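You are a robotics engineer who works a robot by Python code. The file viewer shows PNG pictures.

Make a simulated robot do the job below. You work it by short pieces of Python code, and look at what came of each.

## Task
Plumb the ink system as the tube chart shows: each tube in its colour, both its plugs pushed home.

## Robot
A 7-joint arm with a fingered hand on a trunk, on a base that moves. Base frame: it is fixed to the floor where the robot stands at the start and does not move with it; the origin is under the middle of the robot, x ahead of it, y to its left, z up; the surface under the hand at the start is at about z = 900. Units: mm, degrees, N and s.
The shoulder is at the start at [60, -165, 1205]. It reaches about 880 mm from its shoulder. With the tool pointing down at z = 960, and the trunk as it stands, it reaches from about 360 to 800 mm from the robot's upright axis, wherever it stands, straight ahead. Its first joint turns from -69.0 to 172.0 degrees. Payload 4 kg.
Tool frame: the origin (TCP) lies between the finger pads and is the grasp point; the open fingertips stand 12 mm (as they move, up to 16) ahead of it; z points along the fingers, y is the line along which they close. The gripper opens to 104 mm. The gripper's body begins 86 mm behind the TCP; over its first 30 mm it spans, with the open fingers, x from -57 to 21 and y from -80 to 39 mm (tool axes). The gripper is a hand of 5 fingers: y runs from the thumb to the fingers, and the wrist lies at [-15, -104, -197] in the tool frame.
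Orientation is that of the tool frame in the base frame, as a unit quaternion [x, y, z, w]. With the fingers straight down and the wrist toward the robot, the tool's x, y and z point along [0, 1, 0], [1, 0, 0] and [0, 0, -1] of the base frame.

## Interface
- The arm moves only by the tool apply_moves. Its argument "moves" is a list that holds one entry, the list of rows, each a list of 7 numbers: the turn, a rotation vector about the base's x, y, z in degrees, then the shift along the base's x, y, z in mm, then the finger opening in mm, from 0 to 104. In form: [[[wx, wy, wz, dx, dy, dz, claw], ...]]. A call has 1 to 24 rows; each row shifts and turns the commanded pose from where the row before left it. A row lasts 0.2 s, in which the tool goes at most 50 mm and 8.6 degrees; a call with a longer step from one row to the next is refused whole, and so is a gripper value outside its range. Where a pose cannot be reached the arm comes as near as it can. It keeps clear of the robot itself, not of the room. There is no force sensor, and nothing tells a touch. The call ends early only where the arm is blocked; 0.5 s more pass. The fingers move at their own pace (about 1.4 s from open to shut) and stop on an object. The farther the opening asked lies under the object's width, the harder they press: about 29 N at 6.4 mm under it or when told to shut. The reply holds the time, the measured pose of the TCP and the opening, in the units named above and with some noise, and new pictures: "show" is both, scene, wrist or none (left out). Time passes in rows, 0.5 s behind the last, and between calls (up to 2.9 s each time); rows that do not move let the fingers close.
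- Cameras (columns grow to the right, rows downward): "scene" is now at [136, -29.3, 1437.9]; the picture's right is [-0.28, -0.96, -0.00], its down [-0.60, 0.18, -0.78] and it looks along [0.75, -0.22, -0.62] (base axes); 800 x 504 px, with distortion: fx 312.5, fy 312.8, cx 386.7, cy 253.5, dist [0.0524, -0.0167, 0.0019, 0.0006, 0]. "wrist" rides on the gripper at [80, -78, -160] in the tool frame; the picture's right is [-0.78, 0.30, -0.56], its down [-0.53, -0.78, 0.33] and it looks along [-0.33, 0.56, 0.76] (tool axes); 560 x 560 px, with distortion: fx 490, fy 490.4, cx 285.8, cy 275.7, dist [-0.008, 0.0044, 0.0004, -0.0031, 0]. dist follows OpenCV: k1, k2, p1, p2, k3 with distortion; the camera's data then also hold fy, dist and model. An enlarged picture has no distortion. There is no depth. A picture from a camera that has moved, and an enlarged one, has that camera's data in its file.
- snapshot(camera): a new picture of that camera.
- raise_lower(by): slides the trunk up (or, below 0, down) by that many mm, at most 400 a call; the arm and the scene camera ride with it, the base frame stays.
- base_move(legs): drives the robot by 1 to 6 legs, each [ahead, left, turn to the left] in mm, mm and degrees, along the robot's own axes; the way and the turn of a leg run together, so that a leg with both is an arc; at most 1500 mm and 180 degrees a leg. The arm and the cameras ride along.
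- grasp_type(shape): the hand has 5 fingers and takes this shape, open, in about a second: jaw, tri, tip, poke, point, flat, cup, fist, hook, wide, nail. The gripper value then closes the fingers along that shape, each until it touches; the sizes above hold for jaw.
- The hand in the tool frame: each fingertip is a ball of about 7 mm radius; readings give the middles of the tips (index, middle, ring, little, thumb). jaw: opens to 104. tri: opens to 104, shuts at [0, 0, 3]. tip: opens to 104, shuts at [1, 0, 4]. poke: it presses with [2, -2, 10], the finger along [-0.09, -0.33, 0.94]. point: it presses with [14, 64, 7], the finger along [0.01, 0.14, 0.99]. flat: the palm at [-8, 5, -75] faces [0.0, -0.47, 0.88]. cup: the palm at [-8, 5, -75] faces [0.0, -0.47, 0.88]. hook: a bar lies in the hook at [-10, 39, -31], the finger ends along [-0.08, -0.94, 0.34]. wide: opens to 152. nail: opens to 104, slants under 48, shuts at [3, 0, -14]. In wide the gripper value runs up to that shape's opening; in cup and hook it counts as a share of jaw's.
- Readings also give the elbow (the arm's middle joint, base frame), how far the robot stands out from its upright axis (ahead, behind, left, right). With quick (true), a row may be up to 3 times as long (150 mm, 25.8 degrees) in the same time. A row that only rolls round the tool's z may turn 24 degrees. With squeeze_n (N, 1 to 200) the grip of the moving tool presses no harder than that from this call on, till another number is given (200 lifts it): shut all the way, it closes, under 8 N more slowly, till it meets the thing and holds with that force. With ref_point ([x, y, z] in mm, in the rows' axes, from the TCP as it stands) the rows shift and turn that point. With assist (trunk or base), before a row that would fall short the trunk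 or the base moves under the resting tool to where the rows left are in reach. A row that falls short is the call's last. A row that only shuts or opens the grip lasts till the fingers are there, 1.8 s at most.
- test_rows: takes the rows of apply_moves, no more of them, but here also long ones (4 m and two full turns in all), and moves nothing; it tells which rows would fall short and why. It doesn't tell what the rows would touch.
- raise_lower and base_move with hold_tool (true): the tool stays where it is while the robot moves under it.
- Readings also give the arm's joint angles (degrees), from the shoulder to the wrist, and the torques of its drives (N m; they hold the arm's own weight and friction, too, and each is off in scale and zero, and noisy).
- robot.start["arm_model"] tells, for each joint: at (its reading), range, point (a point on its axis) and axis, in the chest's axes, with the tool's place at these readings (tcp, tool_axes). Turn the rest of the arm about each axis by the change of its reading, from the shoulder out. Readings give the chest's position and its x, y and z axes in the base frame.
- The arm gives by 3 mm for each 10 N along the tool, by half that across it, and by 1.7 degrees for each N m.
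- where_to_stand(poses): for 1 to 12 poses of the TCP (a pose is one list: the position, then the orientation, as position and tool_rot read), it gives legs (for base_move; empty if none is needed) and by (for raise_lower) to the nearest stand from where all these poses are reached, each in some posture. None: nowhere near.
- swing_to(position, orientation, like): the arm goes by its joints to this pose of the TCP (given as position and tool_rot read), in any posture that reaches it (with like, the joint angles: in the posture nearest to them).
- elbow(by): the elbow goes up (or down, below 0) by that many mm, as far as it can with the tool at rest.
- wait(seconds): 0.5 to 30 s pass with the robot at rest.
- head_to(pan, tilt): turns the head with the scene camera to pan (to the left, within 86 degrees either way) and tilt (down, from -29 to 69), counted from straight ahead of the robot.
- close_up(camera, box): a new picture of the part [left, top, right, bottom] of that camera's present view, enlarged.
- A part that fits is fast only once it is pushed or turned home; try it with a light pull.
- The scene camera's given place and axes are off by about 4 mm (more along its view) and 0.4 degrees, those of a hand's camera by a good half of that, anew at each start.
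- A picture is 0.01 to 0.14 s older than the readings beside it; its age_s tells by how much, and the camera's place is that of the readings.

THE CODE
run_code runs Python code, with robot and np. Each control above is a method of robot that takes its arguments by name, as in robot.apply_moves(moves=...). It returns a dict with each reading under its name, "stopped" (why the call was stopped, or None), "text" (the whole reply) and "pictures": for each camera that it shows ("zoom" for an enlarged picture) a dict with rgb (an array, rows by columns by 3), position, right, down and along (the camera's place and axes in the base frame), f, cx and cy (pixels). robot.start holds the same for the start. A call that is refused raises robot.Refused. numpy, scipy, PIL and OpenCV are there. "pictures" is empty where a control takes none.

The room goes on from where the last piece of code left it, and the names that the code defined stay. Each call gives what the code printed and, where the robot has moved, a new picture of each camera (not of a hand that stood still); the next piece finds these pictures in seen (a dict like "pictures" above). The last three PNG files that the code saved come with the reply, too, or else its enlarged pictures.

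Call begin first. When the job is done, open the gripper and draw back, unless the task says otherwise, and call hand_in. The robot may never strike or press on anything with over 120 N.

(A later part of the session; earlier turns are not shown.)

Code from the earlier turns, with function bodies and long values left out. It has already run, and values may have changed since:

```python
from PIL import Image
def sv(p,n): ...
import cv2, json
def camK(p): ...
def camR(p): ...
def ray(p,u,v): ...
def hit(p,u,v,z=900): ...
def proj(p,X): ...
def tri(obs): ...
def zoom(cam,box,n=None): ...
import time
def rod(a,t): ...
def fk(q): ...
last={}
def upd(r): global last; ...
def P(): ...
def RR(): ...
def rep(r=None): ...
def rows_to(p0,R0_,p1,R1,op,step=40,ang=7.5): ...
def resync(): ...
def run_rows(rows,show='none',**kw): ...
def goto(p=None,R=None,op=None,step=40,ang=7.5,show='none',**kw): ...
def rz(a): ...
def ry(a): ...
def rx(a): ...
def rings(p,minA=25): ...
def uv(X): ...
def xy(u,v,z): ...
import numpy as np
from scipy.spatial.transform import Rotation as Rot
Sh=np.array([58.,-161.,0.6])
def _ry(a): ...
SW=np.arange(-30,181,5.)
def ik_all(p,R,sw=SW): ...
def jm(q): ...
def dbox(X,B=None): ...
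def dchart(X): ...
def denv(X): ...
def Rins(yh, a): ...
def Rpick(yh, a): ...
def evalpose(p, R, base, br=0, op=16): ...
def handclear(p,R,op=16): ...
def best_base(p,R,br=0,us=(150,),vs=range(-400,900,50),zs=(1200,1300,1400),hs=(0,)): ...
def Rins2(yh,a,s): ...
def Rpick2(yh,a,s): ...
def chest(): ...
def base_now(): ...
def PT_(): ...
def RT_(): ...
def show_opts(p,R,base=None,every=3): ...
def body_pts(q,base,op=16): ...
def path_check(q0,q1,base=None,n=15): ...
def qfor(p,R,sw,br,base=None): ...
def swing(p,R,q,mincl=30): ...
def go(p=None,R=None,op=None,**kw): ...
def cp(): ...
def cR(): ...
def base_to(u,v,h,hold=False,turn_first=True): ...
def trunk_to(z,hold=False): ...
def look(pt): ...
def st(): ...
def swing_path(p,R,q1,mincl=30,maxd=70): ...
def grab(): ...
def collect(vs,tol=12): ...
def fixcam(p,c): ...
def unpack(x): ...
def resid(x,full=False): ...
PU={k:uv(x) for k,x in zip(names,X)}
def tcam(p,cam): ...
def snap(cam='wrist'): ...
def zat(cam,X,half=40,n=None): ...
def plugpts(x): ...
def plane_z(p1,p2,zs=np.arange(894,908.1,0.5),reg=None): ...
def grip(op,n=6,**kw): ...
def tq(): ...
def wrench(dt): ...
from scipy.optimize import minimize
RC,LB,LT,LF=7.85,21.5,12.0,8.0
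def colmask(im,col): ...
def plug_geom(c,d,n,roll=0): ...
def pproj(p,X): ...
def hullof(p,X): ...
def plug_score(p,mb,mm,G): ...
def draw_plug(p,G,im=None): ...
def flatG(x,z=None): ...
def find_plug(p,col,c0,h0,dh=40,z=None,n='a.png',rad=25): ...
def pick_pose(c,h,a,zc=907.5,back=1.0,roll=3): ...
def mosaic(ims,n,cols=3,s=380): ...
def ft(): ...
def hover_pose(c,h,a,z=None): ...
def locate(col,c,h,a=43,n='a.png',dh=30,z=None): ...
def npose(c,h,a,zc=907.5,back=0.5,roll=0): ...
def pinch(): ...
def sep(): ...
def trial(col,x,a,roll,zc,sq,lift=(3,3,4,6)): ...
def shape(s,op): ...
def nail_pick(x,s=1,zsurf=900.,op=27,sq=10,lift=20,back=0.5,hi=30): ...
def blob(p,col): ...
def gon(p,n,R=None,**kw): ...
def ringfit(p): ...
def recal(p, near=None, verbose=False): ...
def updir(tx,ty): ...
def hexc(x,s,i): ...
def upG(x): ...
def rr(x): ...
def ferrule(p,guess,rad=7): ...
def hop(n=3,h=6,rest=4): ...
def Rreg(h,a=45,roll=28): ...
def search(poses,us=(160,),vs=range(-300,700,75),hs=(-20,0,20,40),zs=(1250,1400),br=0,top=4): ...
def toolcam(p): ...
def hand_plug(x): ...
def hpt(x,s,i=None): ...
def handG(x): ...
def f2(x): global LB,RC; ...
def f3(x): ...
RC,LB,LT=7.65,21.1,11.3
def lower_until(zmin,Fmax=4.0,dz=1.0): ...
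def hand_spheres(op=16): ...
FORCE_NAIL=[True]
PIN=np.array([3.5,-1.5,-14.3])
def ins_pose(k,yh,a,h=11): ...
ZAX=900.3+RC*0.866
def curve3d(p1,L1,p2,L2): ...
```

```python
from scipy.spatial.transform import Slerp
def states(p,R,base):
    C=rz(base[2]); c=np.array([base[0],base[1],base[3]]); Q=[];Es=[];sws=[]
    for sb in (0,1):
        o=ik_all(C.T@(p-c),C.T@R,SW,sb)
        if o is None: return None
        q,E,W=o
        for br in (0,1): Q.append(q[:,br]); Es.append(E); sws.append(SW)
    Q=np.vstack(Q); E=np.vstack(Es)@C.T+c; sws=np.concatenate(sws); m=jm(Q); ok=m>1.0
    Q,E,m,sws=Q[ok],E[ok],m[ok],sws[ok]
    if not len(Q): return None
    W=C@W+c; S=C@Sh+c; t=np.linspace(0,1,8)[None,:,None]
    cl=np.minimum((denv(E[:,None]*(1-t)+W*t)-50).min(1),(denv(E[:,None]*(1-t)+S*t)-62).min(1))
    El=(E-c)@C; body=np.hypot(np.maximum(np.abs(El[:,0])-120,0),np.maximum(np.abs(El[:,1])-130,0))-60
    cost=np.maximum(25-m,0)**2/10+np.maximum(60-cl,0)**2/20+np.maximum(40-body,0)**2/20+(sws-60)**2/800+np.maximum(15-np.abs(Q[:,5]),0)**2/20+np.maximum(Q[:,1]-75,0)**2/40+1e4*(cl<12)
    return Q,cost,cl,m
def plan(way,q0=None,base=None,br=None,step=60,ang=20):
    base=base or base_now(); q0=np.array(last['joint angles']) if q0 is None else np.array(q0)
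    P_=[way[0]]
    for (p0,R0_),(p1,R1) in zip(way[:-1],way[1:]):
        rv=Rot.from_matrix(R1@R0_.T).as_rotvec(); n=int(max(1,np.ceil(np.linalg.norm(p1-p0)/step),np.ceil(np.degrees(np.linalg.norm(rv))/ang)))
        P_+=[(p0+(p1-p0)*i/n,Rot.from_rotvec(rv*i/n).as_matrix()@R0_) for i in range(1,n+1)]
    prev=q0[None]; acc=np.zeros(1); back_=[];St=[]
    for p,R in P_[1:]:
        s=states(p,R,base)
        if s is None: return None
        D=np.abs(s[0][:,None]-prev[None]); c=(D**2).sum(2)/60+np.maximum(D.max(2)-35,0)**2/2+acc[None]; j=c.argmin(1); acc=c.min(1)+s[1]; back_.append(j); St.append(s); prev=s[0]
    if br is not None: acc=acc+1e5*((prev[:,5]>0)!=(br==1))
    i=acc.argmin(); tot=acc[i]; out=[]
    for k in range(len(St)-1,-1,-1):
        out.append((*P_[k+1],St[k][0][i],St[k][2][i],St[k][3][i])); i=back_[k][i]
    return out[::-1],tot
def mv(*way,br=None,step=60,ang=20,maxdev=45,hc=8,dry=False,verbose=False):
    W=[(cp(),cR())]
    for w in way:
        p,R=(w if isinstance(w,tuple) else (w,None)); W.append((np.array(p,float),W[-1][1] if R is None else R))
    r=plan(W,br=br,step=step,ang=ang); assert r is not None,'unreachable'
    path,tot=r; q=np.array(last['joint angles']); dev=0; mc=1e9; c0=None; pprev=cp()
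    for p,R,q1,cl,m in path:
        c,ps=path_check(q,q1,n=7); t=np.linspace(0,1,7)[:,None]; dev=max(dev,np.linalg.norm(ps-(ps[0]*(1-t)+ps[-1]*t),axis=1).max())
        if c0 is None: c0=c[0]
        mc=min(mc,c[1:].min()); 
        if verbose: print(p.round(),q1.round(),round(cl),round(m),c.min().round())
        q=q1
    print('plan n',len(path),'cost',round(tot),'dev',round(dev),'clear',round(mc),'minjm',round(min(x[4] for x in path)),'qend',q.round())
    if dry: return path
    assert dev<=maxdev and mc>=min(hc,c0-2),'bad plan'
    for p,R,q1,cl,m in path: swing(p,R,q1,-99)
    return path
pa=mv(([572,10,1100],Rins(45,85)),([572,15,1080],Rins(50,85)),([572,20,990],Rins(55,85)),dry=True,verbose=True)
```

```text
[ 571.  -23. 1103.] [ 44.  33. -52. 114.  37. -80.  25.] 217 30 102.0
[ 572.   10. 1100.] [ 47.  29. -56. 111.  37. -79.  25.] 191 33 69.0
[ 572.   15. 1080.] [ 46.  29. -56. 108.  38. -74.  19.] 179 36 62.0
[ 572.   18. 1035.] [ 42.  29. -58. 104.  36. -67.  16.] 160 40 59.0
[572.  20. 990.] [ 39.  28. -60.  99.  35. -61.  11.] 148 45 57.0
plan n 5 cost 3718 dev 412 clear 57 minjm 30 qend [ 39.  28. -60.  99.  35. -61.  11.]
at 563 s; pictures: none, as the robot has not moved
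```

```python
trunk_to(base_now()[3]-80); b=base_now(); base_to(b[0],b[1]+85,b[2]); trunk_to(base_now()[3]-(PT_()[2]-930)); st()
grip(30,6); trunk_to(1400); st()
mv(([600,-100,1180],Rpick(10,0)),maxdev=600,hc=60,step=500,ang=180,dry=True,verbose=True)
```

```text
t 568.5 p [570.26  28.05 929.7 ] cmd [570.26  28.05 929.7 ] op 0.1 J [-66. 147.  43. 118.  43. -37.  80.] el [ 440. -284. 1323.] base [  60.   -5.    9. 1222.] 
t 573.2 p [ 568.82   26.79 1107.7 ] cmd [ 568.82   26.79 1107.7 ] op 30.2 J [-66. 147.  43. 118.  43. -38.  80.] el [ 439. -287. 1502.] base [  61.   -4.    9. 1400.] 
[ 600. -100. 1180.] [-51. 128.  37. 122.  58. -47.  81.] 290 15 53.0
plan n 1 cost 100 dev 13 clear 82 minjm 15 qend [-51. 128.  37. 122.  58. -47.  81.]
at 573 s; pictures: scene, wrist
```

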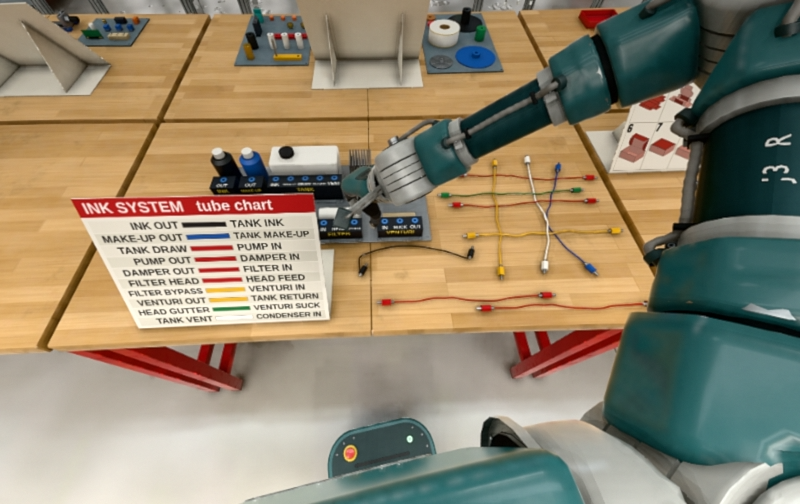

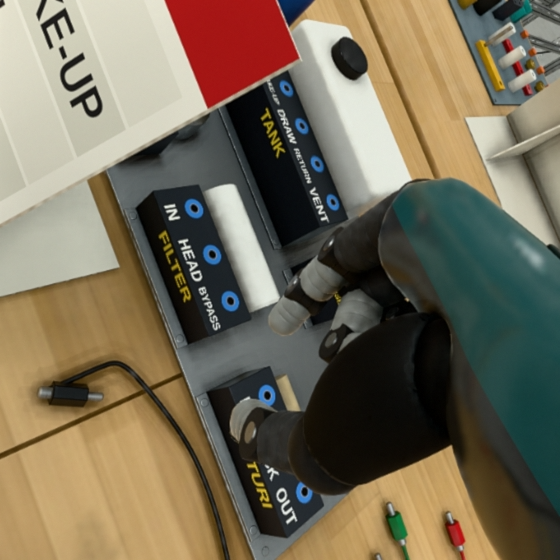

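```python
p=np.array([590,-150,1150.]);R=Rpick(0,0); mv((p,R)); q=qfor(p,R,60,0); print(q); swing_path(p,R,q,maxd=60); st()
a=zat('scene',[570,-90,910],150,'a.png'); b=zat('wrist',[580,-215,907],40,'b.png')
```

```text
plan n 4 cost 458 dev 1 clear 61 minjm 3 qend [-50. 123.  31. 124.  50. -51.  91.]
[ 30.14  54.32 -27.64 123.83  37.56 -89.64  50.28]
swing clearance 211.0 z range 1137.0 1186.0
t 582.6 p [ 590.6  -149.55 1150.3 ] cmd [ 590. -150. 1150.] op 30.2 J [ 31.  53. -26. 124.  38. -92.  50.] el [ 309. -396. 1222.] base [  61.   -6.    9. 1395.]
at 583 s; pictures: scene, wrist, a.png, b.png
```

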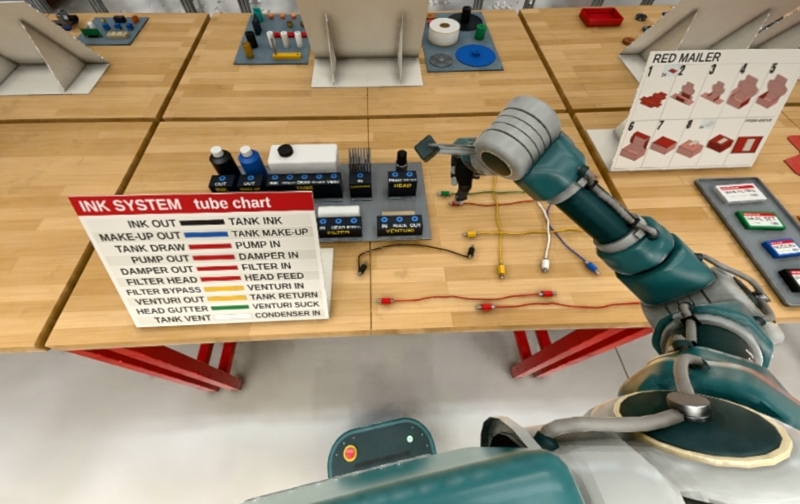

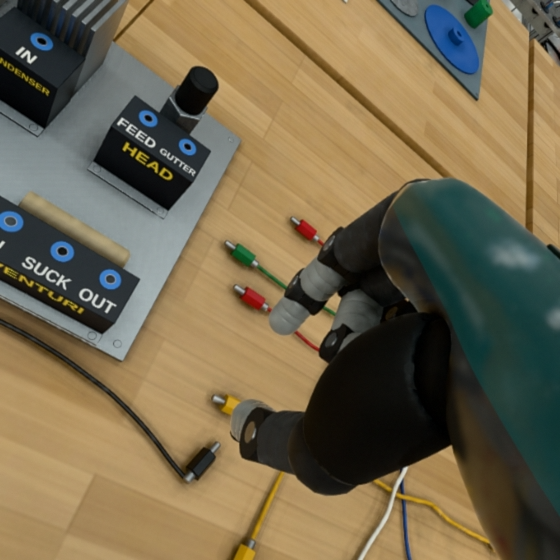

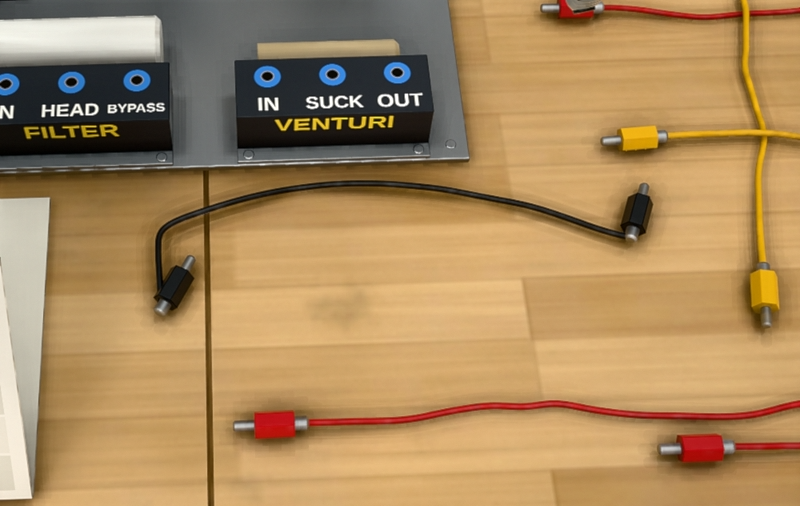

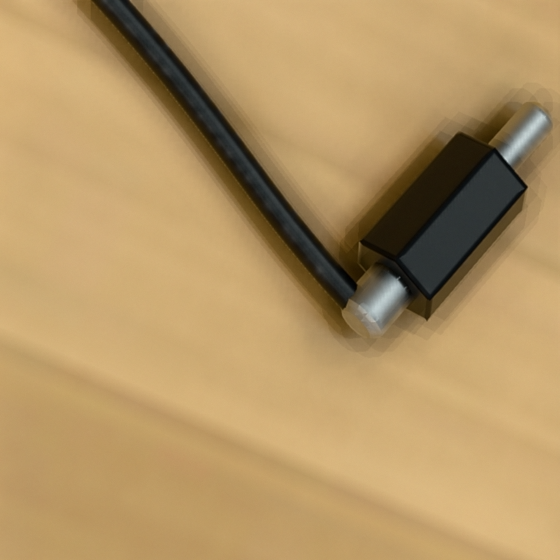

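```python
FORCE_NAIL[0]=True
def locate2(col,c,h,s=-1,z=None,n='a.png',dh=30,move=True):
    zz=ZAX if z is None else z
    yh=h+90 if s==-1 else h-90; R=Rpick(yh,0)
    if move:
        p=np.array([c[0],c[1],zz])-R@np.array([22,-8,45.])
        mv((p+[0,0,40],R)); go(p,R)
    Zp=zat('wrist',[c[0],c[1],zz],34); x,sc=find_plug(Zp,col,c,h,dh,z=z,n=n); print('plug',x,round(sc)); return x
x,sc=find_plug(b,'black',[590,-215],-10,30,n=None); print(x,sc)
shape('nail',28)
x=locate2('black',x,x[2]); st()
```

```text
[ 596.58 -235.33  -22.43] 168.1388573786904
plan n 4 cost 80 dev 3 clear 100 minjm 26 qend [ 18.  45.  -8.  81.  77. -77. -61.]
plug [ 594.43 -236.66  -22.11] 169
t 592.8 p [ 620.34 -238.75  952.7 ] cmd [ 619.97 -236.33  951.92] op 27.5 J [ 18.  42. -10.  76.  76. -73. -65.] el [ 273. -366. 1165.] base [  60.   -7.    9. 1401.]
at 593 s; pictures: scene, wrist, a.png
```

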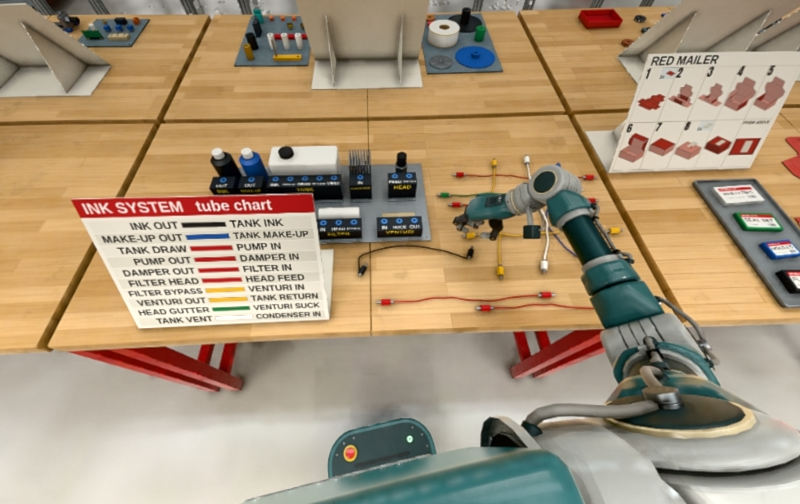

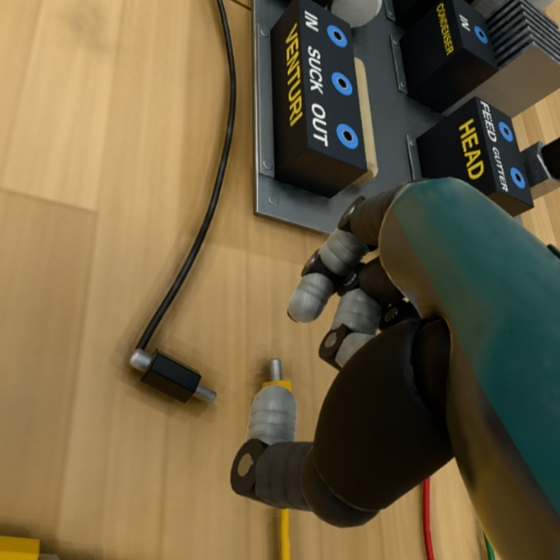

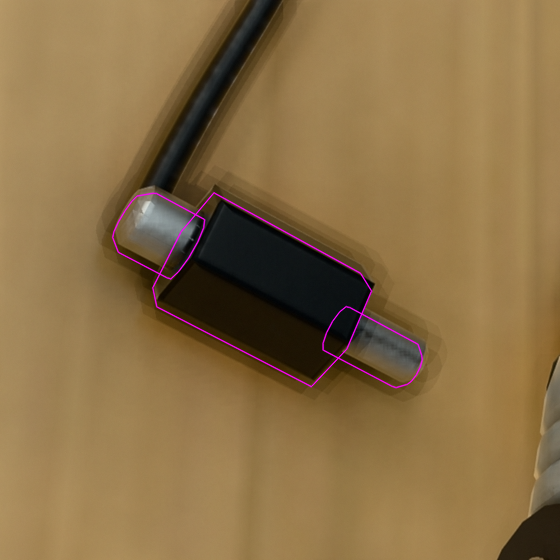

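```python
xx=x.copy(); xx[:2]+=0.6*(rz(x[2])@[0,1,0])[:2]
ok=nail_pick(xx,s=-1,back=0.8,lift=60); st()
Zb=zat('wrist',pinch(),32,'a.png')
```

```text
nail F 8.2 sep 27.0 -> 23.7 [[2.4, 10.0, -13.8], [3.0, -13.7, -15.3]]
t 603.2 p [ 595.94 -236.49  951.9 ] cmd [ 596.62 -236.58  952.  ] op 8.7 J [ 12.  44.  -9.  82.  77. -72. -63.] el [ 249. -374. 1162.] base [  60.   -6.    9. 1400.]
at 603 s; pictures: scene, wrist, a.png
```

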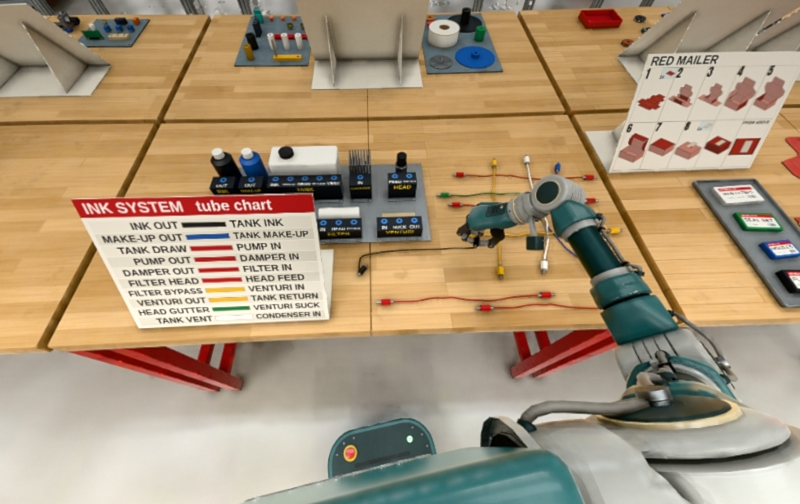

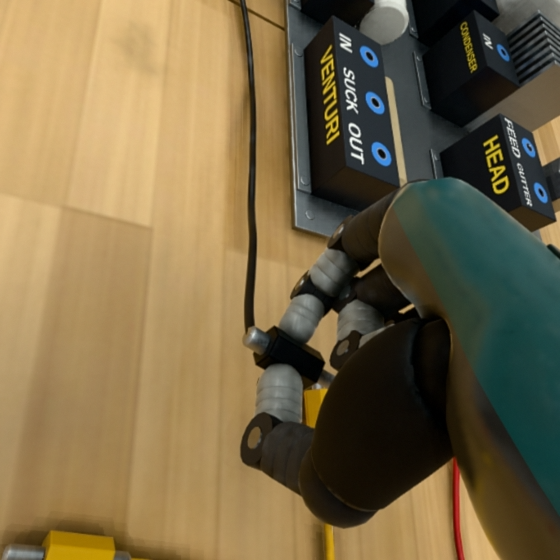

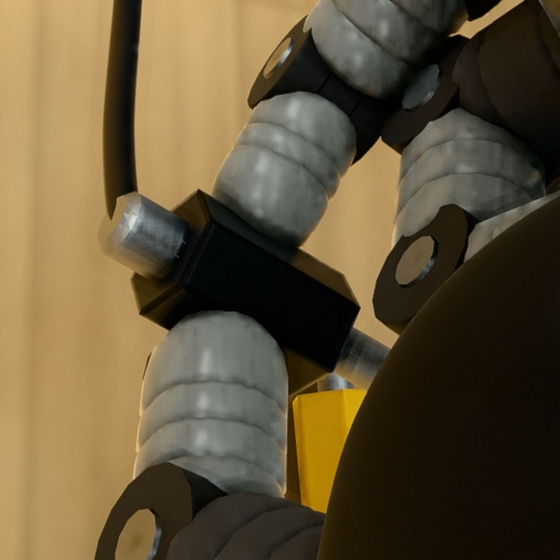

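```python
def at(pt,R): return (np.array(pt,float)-R@PIN,R)
R=Rpick(0,0)
mv(at([680,-170,1010],Rpick(30,0)),at([810,-150,1000],R)); st()
w=recal(zat('wrist',[812,-95,962],45),PU['H_GUT'],True); sv(w,'a.png')
```

```text
plan n 5 cost 54 dev 3 clear 55 minjm 45 qend [ 44.  22. -24.  55.  22. -57.  17.]
t 608.9 p [ 810.59 -153.57  985.6 ] cmd [ 811.5 -153.5  985.7] op 8.7 J [ 44.  22. -23.  56.  21. -58.  18.] el [ 392. -236. 1182.] base [  61.   -6.    9. 1399.] 
recal 1 [-0.47 -0.62] [0. 0.]
at 609 s; pictures: scene, wrist, a.png
```

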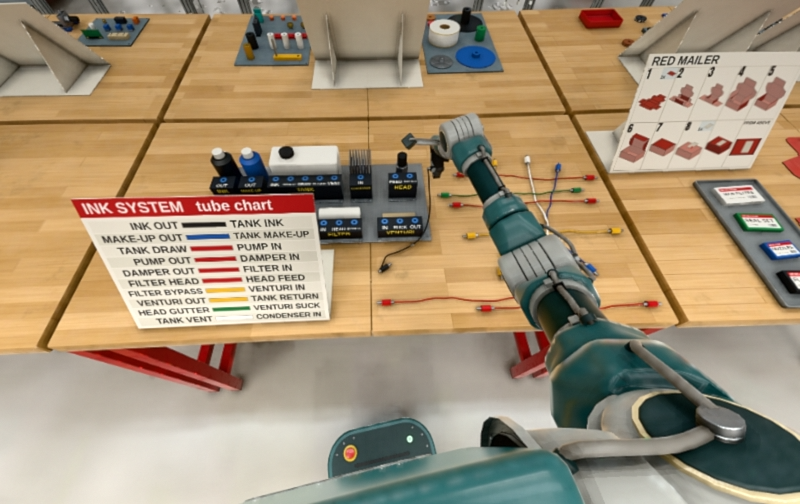

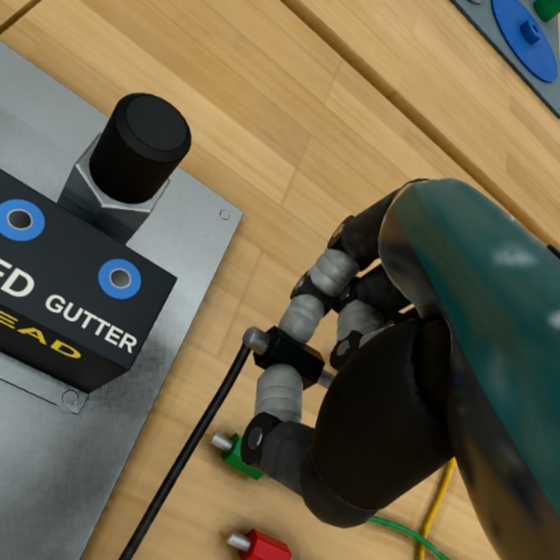

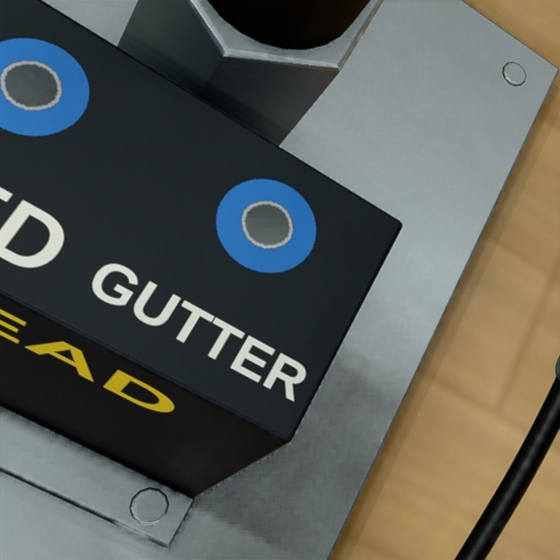

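```python
print(hit(w,403,224,961.7),hit(w,291,441,961.7),hit(w,267,225,961.7))
vw=hit(w,347,332,961.7)[1]; zt=961.7
def gop(pt,R=None,**kw):
    R=cR() if R is None else R; return go(np.array(pt,float)-R@PIN,R,**kw)
def cpin(): return cp()+cR()@PIN
gop([812,vw-13.5,zt+16],step=10); grip(0,3,squeeze_n=5); ims=[]; t0=tq()
for D,h in [(13.5,4),(13.5,-2),(13.5,-8),(13.5,-13),(11,-14),(9,-14)]:
    gop([812,vw-D,zt+h],step=2); ims.append(zat('wrist',pinch(),30)['rgb']); print(D,h,pinch(),round(sep(),1),wrench(tq()-t0))
    if sep()<19: break
mosaic(ims,'a.png')
```

```text
[ 832.98 -107.65  961.7 ] [ 790.44 -108.1   961.7 ] [819.55 -88.22 961.7 ]
13.5 4 [ 813.31 -122.46  965.29] 23.6 [ 0.69 -1.75  1.53]
13.5 -2 [ 814.25 -120.97  957.8 ] 24.1 [-5.3  -2.26  4.89]
13.5 -8 [ 811.94 -123.02  953.89] 24.1 [-1.6  -1.07  1.89]
13.5 -13 [ 813.68 -121.61  949.7 ] 23.9 [-1.16 -1.7   1.31]
11 -14 [ 813.78 -119.71  949.1 ] 22.6 [-6.73 -3.75  6.05]
9 -14 [ 812.88 -119.62  947.6 ] 23.2 [ 0.19 -3.36  0.62]
at 617 s; pictures: scene, wrist, a.png
```

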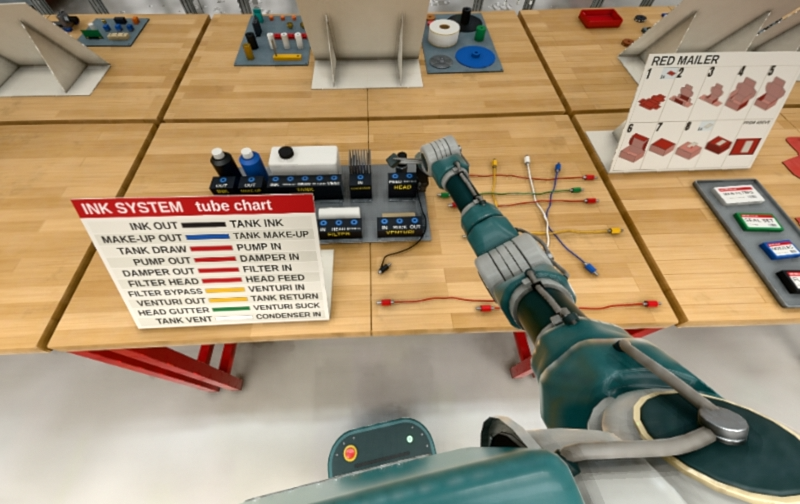

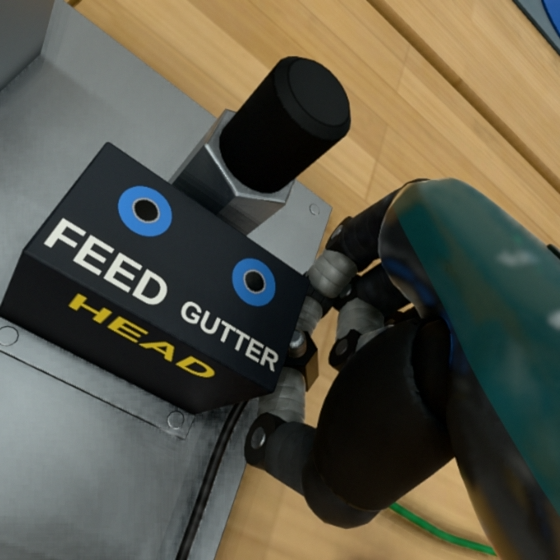

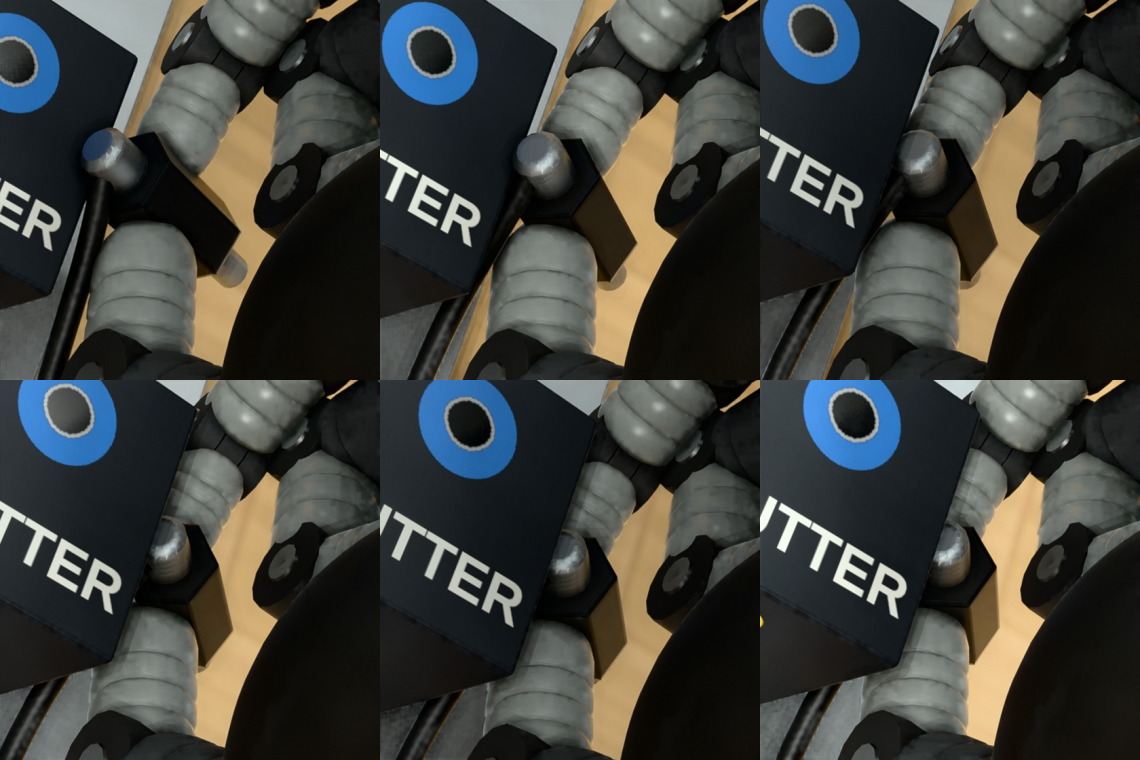

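```python
grip(0,4,squeeze_n=18); gop(cpin()+[0,-12,0],step=4); gop(cpin()+[0,-10,70],step=12)
mv(at([650,-140,1130],Rpick(-20,40))); S=look([650,-140,1130]); st(); print(ft())
Zb=zat('wrist',pinch(),26); Zs=zat('scene',pinch(),20)
Image.fromarray(np.hstack([Zb['rgb'],cv2.resize(Zs['rgb'][53:453,200:600],(560,560),interpolation=cv2.INTER_CUBIC)])).save('a.png')
```

```text
plan n 4 cost 33 dev 2 clear 56 minjm 31 qend [  8.  33.   1. 113.  36. -66.  56.]
t 627.0 p [ 652.   -134.59 1116.8 ] cmd [ 653.64 -134.39 1116.8 ] op 0.0 J [  9.  41.  -5. 114.  37. -61.  64.] el [ 237. -362. 1147.] base [  60.   -6.    9. 1401.] 
[[4.2, 2.0, -13.9], [2.0, -7.3, -15.6]]
at 627 s; pictures: scene, wrist, a.png
```

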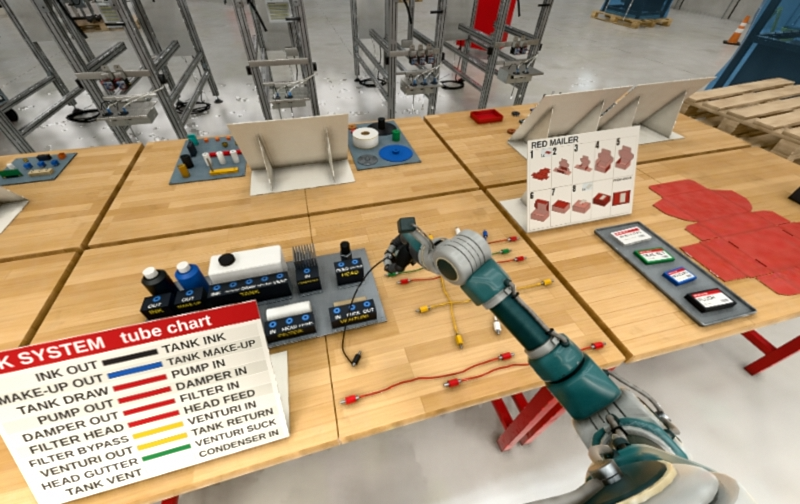

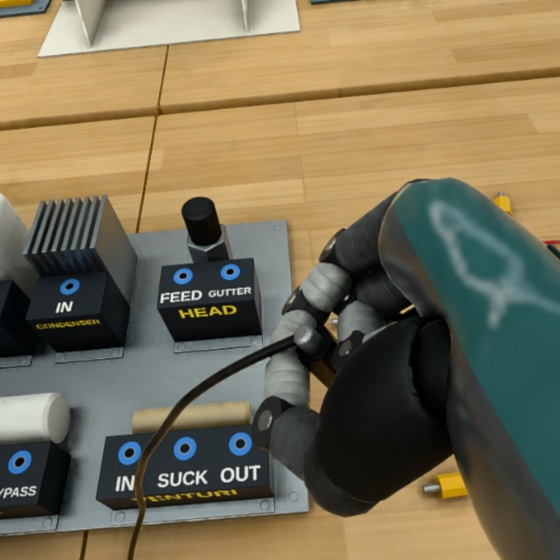

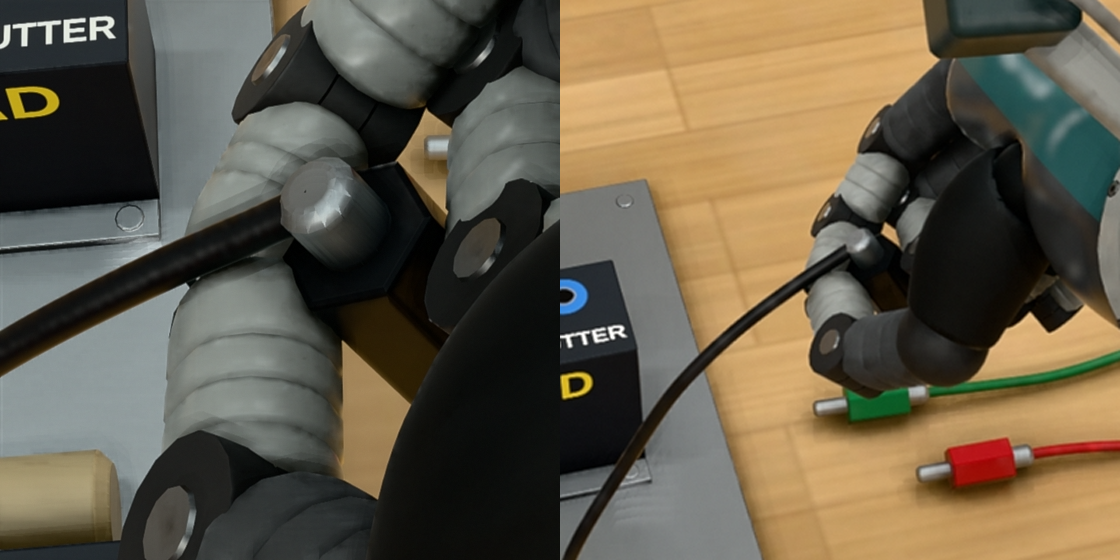

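```python
mv(at([590,-170,990],Rpick(-10,10))); gop([585,-200,935],Rpick(-10,0),step=10); i1=zat('wrist',pinch(),45)['rgb']; grip(30,7,squeeze_n=5); gop(cpin()+[0,0,60],step=10); i2=zat('wrist',[585,-200,907],60)['rgb']; mosaic([i1,i2],'a.png',cols=2)
```

```text
plan n 3 cost 4 dev 1 clear 82 minjm 31 qend [  3.  44. -18. 110.  20. -63.  54.]
at 635 s; pictures: scene, wrist, a.png
```

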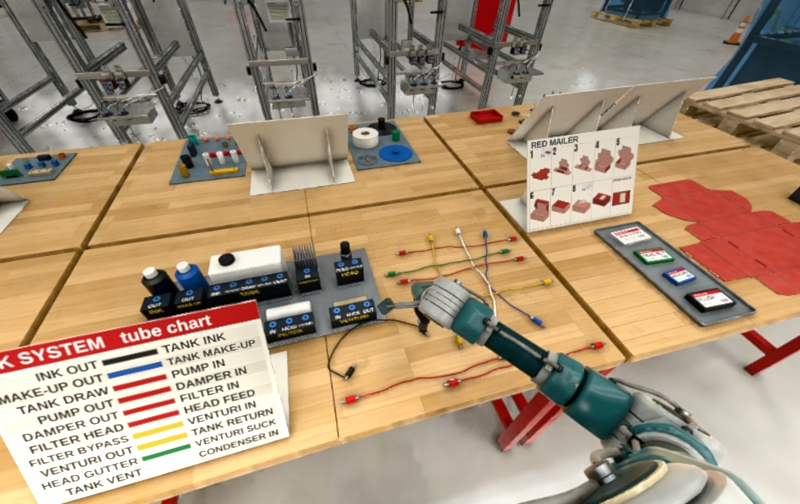

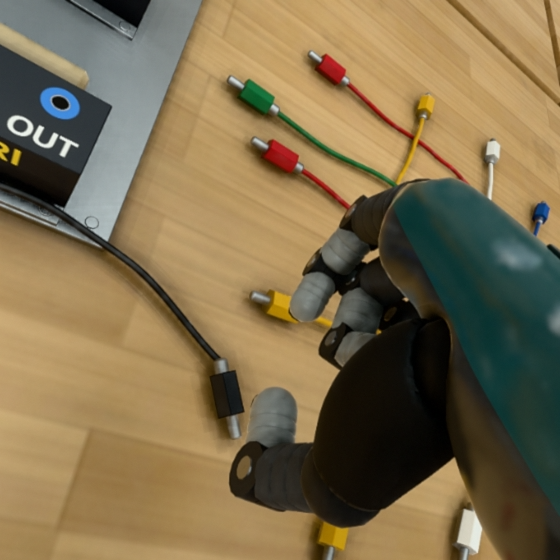

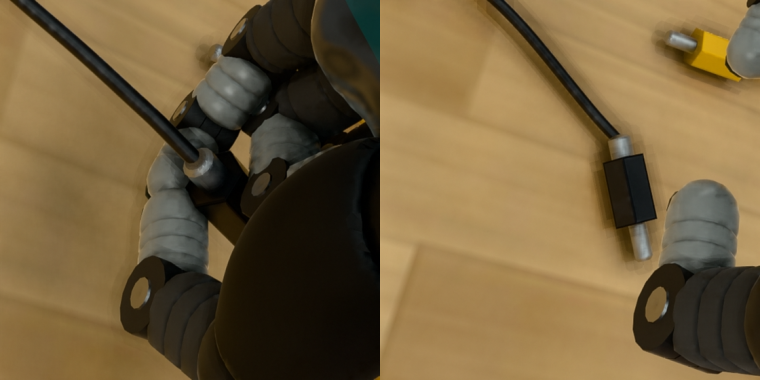

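```python
from scipy.ndimage import map_coordinates
def grads(p,sig=1.3):
    im=np.sqrt(p['rgb'].astype(np.float32)+6); im=cv2.GaussianBlur(im,(0,0),sig)
    return cv2.Sobel(im,cv2.CV_32F,1,0,ksize=3)/8,cv2.Sobel(im,cv2.CV_32F,0,1,ksize=3)/8
def seg_ray_occl(X,cam,caps):
    # True where the ray from X to the camera passes through a capsule
    occ=np.zeros(len(X),bool); w=cam-X; w/=np.linalg.norm(w,axis=1)[:,None]
    for a,b,r in caps:
        for c in np.linspace(a,b,5):
            t=((c-X)*w).sum(1); d=np.linalg.norm(X+w*np.maximum(t,0)[:,None]-c,axis=1); occ|=(d<r)
    return occ
def plug_edges(c,d,n,roll,cam):
    m=np.cross(d,n); an=np.radians(roll+60*np.arange(7)); V=RC*(np.cos(an)[:,None]*n+np.sin(an)[:,None]*m); w=cam-c; w/=np.linalg.norm(w)
    fn=(V[:-1]+V[1:]); vis=fn@w>0.02*RC; fv=d@w>0; A=[];B=[];part=[]
    for i in range(6):
        if vis[i] or vis[i-1]: A.append(c+V[i]+d*LB/2);B.append(c+V[i]-d*LB/2);part.append(0)
        for sg in (1,-1):
            if vis[i] or (fv==(sg>0)): A.append(c+V[i]+sg*d*LB/2);B.append(c+V[i+1]+sg*d*LB/2);part.append(0)
    s=np.cross(d,w); s/=np.linalg.norm(s); t=np.cross(s,d)
    for sg,r,L,pt in ((1,2.95,LT,1),(-1,3.9,LF,2)):
        for k in (1,-1): A.append(c+sg*d*LB/2+k*r*s);B.append(c+sg*d*(LB/2+L-1.2)+k*r*s);part.append(pt)
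        ang=np.linspace(0,np.pi,5); near=(fv==(sg>0)); tt=-t if near else t
        ring=[c+sg*d*(LB/2+L-(1.0 if near else 0.6))+r*(0.97 if near else 0.85)*(np.cos(a_)*s+np.sin(a_)*tt) for a_ in ang]
        for i in range(4): A.append(ring[i]);B.append(ring[i+1]);part.append(pt)
    A=np.array(A);B=np.array(B);part=np.array(part); L=np.linalg.norm(A-B,axis=1); k=np.maximum((L/1.0).astype(int),2)
    idx=np.repeat(np.arange(len(A)),k); f=np.concatenate([(np.arange(j)+0.5)/j for j in k])[:,None]
    X=A[idx]*(1-f)+B[idx]*f; T=(B-A)[idx]; pt=part[idx]
    # self occlusion
    def hitcyl(X,s0,s1,r):
        o=X-c; oa=o@d; wa=w@d; op=o-oa[:,None]*d; wp=w-wa*d; a2=wp@wp; b2=op@wp; disc=b2**2-a2*((op**2).sum(1)-r*r); sq=np.sqrt(np.maximum(disc,0))
        t0=(-b2-sq)/a2; t1=(-b2+sq)/a2; ta=(s0-oa)/wa; tb=(s1-oa)/wa
        return (disc>0)&(np.minimum(t1,np.maximum(ta,tb))>np.maximum(np.maximum(t0,np.minimum(ta,tb)),0.2))
    occ=np.where(pt==0,hitcyl(X,LB/2,LB/2+LT,3)|hitcyl(X,-LB/2-LF,-LB/2,4),hitcyl(X,-LB/2,LB/2,RC*0.96))
    return X[~occ],T[~occ],pt[~occ]
def edge_score(p,G,X,T,sat=0.25):
    u=pproj(p,X); t=pproj(p,X+T*0.01)-u; ln=np.linalg.norm(t,axis=1); nx,ny=-t[:,1]/(ln+1e-9),t[:,0]/(ln+1e-9); wgt=ln/np.linalg.norm(T,axis=1)/0.01*(((X-p['position'])@p['along'])/p['f'])
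    uu=u.astype(np.float32)[None]; gx=cv2.remap(G[0],uu[...,0],uu[...,1],cv2.INTER_LINEAR)[0]; gy=cv2.remap(G[1],uu[...,0],uu[...,1],cv2.INTER_LINEAR)[0]
    gn=np.linalg.norm(gx*nx[:,None]+gy*ny[:,None],axis=1); gt=np.linalg.norm(gx*ny[:,None]-gy*nx[:,None],axis=1)
    return float((wgt*(np.tanh(np.maximum(gn-gt,0)/sat)-0.25)).sum())
def finger_caps(ftips,shp):
    i_,t_=np.array(ftips[0]),np.array(ftips[4])
    if shp=='nail': return [(t_,t_+[0,-23,-4],7.6),(i_,i_+[0,17,-1],6.3),(np.array([-9,0,-36.]),np.array([-9,25,-33.]),8),(np.array([1,-36,-52.]),np.array([0,-40,-85.]),20.5)]
    return [(t_,t_+[0,-12,-17],8.0),(t_+[0,-12,-17],t_+[0,-20,-45],9.5),(i_,i_+[1,9,-12],6.3),(np.array([1,-33,-52.]),np.array([0,-38,-85.]),20.5)]
def fit_hand(p,ftips,shp,a_rng,roll0=-25,x0=None,n='a.png',iters=5,col=None):
    Tc=toolcam(p); caps=finger_caps(ftips,shp); mid=(np.array(ftips[0])+np.array(ftips[4]))/2; rng=np.random.default_rng(0)
    mb=None if col in (None,'black') else colmask(p['rgb'],col)
    def F(x,G,sat):
        c,d,n_=hand_plug(x); X,T,pt=plug_edges(c,d,n_,x[5],Tc['position']); k=~seg_ray_occl(X,Tc['position'],caps)
        return -edge_score(Tc,G,X[k],T[k],sat)+((x[1]-mid[1])/0.5)**2+(x[4]/4)**2
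    G1,G2=grads(p,3.5),grads(p,1.3); sd=np.array([2.5,0.3,2.5,0,2.5,10.])
    C=np.array([np.r_[mid,rng.uniform(*a_rng),0,roll0]+sd*rng.standard_normal(6) for _ in range(500)]) if x0 is None else np.array(x0)+np.array([1,.2,1,5,1.5,5])*rng.standard_normal((150,6))
    C=sorted(C,key=lambda x:F(x,G1,0.12))[:iters]; res=[]
    for x in C:
        s=minimize(F,x,args=(G1,0.12),method='Nelder-Mead',options=dict(initial_simplex=np.r_[[x],x+np.diag([1,.3,1,5,2,6])],maxfev=200))
        s=minimize(F,s.x,args=(G2,0.25),method='Nelder-Mead',options=dict(initial_simplex=np.r_[[s.x],s.x+np.diag([.4,.2,.4,2,1,3])],maxfev=250)); res.append(s)
    res.sort(key=lambda s:s.fun); x=res[0].x; c,d,n_=hand_plug(x); lat=(c-mid)@np.cross(d,[0,1,0]); 
    print('in hand',x,'score',[round(-s.fun) for s in res],'a',[round(s.x[3]) for s in res],'lateral %.1f axial %.1f'%(lat,(c-mid)@d))
    im=p['rgb'].copy(); X,T,pt=plug_edges(c,d,n_,x[5],Tc['position']); k=~seg_ray_occl(X,Tc['position'],caps)
    for u in pproj(Tc,X[k]): cv2.circle(im,(int(u[0]*16),int(u[1]*16)),20,(255,0,255),-1,cv2.LINE_AA,4)
    if n: Image.fromarray(im).save(n)
    return x,im
x=locate2('black',[585,-205],215,n='b.png'); 
ok=nail_pick(x,s=-1,back=1.5,lift=60,sq=5); st()
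Zb=zat('wrist',pinch(),26); t0=time.time(); xh,im=fit_hand(Zb,last['fingertips'],'nail',(150,200)); print(time.time()-t0)
```

```text
plan n 3 cost 31 dev 2 clear 92 minjm 14 qend [   7.   21.   -8.  109.  -14. -101.   68.]
plug [ 589.68 -220.61  207.54] 168
nail F 2.2 sep 26.9 -> 25.1 [[3.7, 10.5, -14.1], [2.3, -14.6, -14.3]]
t 649.0 p [ 587.71 -222.05  952.5 ] cmd [ 588.67 -221.48  952.  ] op 9.9 J [  9.  15.  -7.  99. -20. -98.  73.] el [ 230. -233. 1076.] base [  60.   -5.    9. 1401.] 
in hand [  3.6   -1.86 -13.9  180.89   0.01 -46.81] score [54, 52, 52, 29, 25] a [181, 182, 180, 187, 196] lateral -0.3 axial -0.6
7.154975891113281
at 649 s; pictures: scene, wrist, b.png, a.png
```

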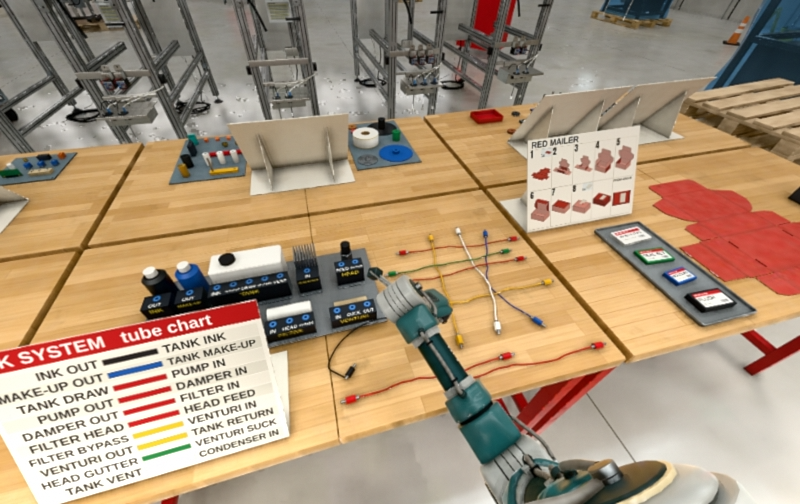

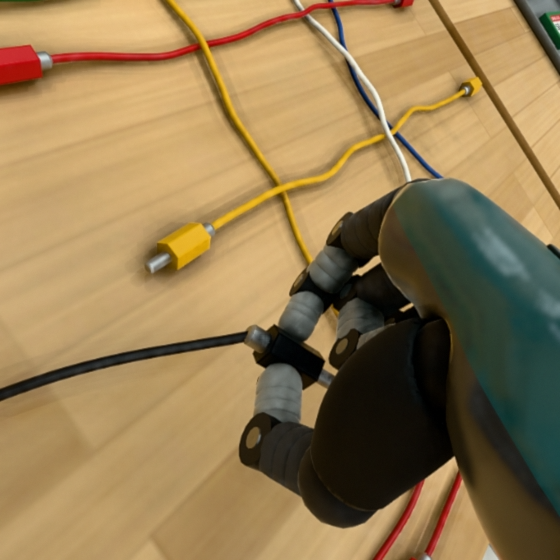

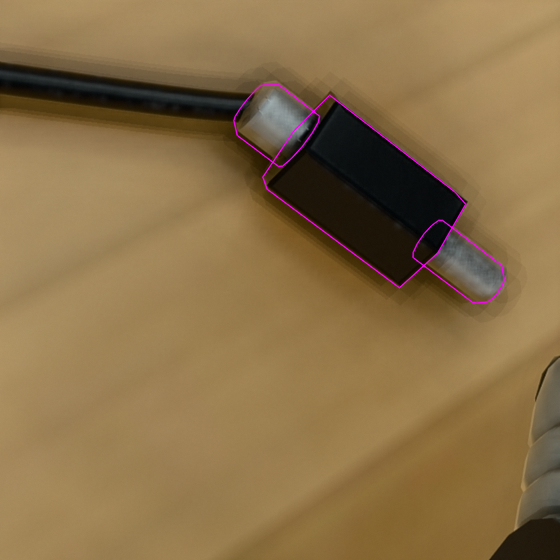

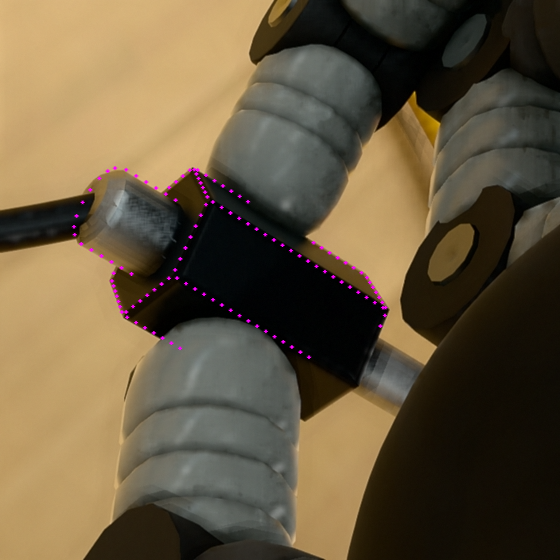

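```python
LF=7.5
def finger_caps(ftips,shp):
    i_,t_=np.array(ftips[0]),np.array(ftips[4])
    if shp=='nail': return [(t_,t_+[0,-23,-4],7.2),(i_,i_+[0,17,-1],6.0),(np.array([-9,0,-36.]),np.array([-9,25,-33.]),7),(np.array([-1,-38,-52.]),np.array([-3,-40,-85.]),16.5)]
    return [(t_,t_+[0,-12,-17],7.6),(t_+[0,-12,-17],t_+[0,-20,-45],9.0),(i_,i_+[1,9,-12],6.0),(np.array([-1,-35,-52.]),np.array([-3,-38,-85.]),16.5)]
R=Rpick(0,0)
mv(at([680,-190,1010],Rpick(-30,0)),at([810,-145,1000],R)); gop([812,-108-15.5,zt+14],step=8); grip(0,3,squeeze_n=4)
shots=[]
for a_ in (0,20,40,55):
    D=15.5*np.cos(np.radians(a_))+4*np.sin(np.radians(a_)); h=-15.5*np.sin(np.radians(a_))+4*np.cos(np.radians(a_))
    gop([812,-108-D,zt+h],step=1.5); shots.append((zat('wrist',pinch(),26),last['fingertips'])); print(a_,pinch(),round(sep(),1))
gop(cpin()+[0,-8,3],step=2); gop(cpin()+[0,-5,25],step=6); shots.append((zat('wrist',pinch(),26),last['fingertips']))
ims=[]; x0=xh.copy()
for (p,f),a_ in zip(shots,(0,20,40,55,55)):
    x0,im=fit_hand(p,f,'nail',(180-a_-20,180-a_+10),roll0=x0[5],n=None,iters=3); ims.append(im)
mosaic(ims,'a.png')
```

```text
plan n 5 cost 42 dev 2 clear 51 minjm 24 qend [ 43.  20. -20.  55.  19. -58.  15.]
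0 [ 814.38 -124.7   966.32] 24.2
20 [ 812.18 -125.58  960.22] 24.2
40 [ 812.58 -123.21  954.72] 24.2
55 [ 813.76 -120.11  951.32] 24.9
in hand [  3.5   -2.28 -14.08 165.88   0.64 -43.95] score [62, 61, 56] a [166, 168, 174] lateral 0.3 axial -0.6
in hand [  3.72  -2.27 -14.85 152.13  -0.88 -40.25] score [57, 56, 51] a [152, 152, 150] lateral 0.8 axial -1.2
in hand [  3.14  -1.97 -15.75 138.41   1.62 -35.45] score [49, 48, 35] a [138, 140, 142] lateral 1.5 axial -1.5
in hand [  1.47  -1.49 -11.69 123.89  -1.18 -34.98] score [26, 26, 24] a [124, 124, 123] lateral -0.2 axial 2.5
in hand [  2.95  -1.63 -14.4  126.99   0.41 -34.9 ] score [39, 39, 37] a [127, 127, 127] lateral -0.2 axial -0.0
at 665 s; pictures: scene, wrist, a.png
```

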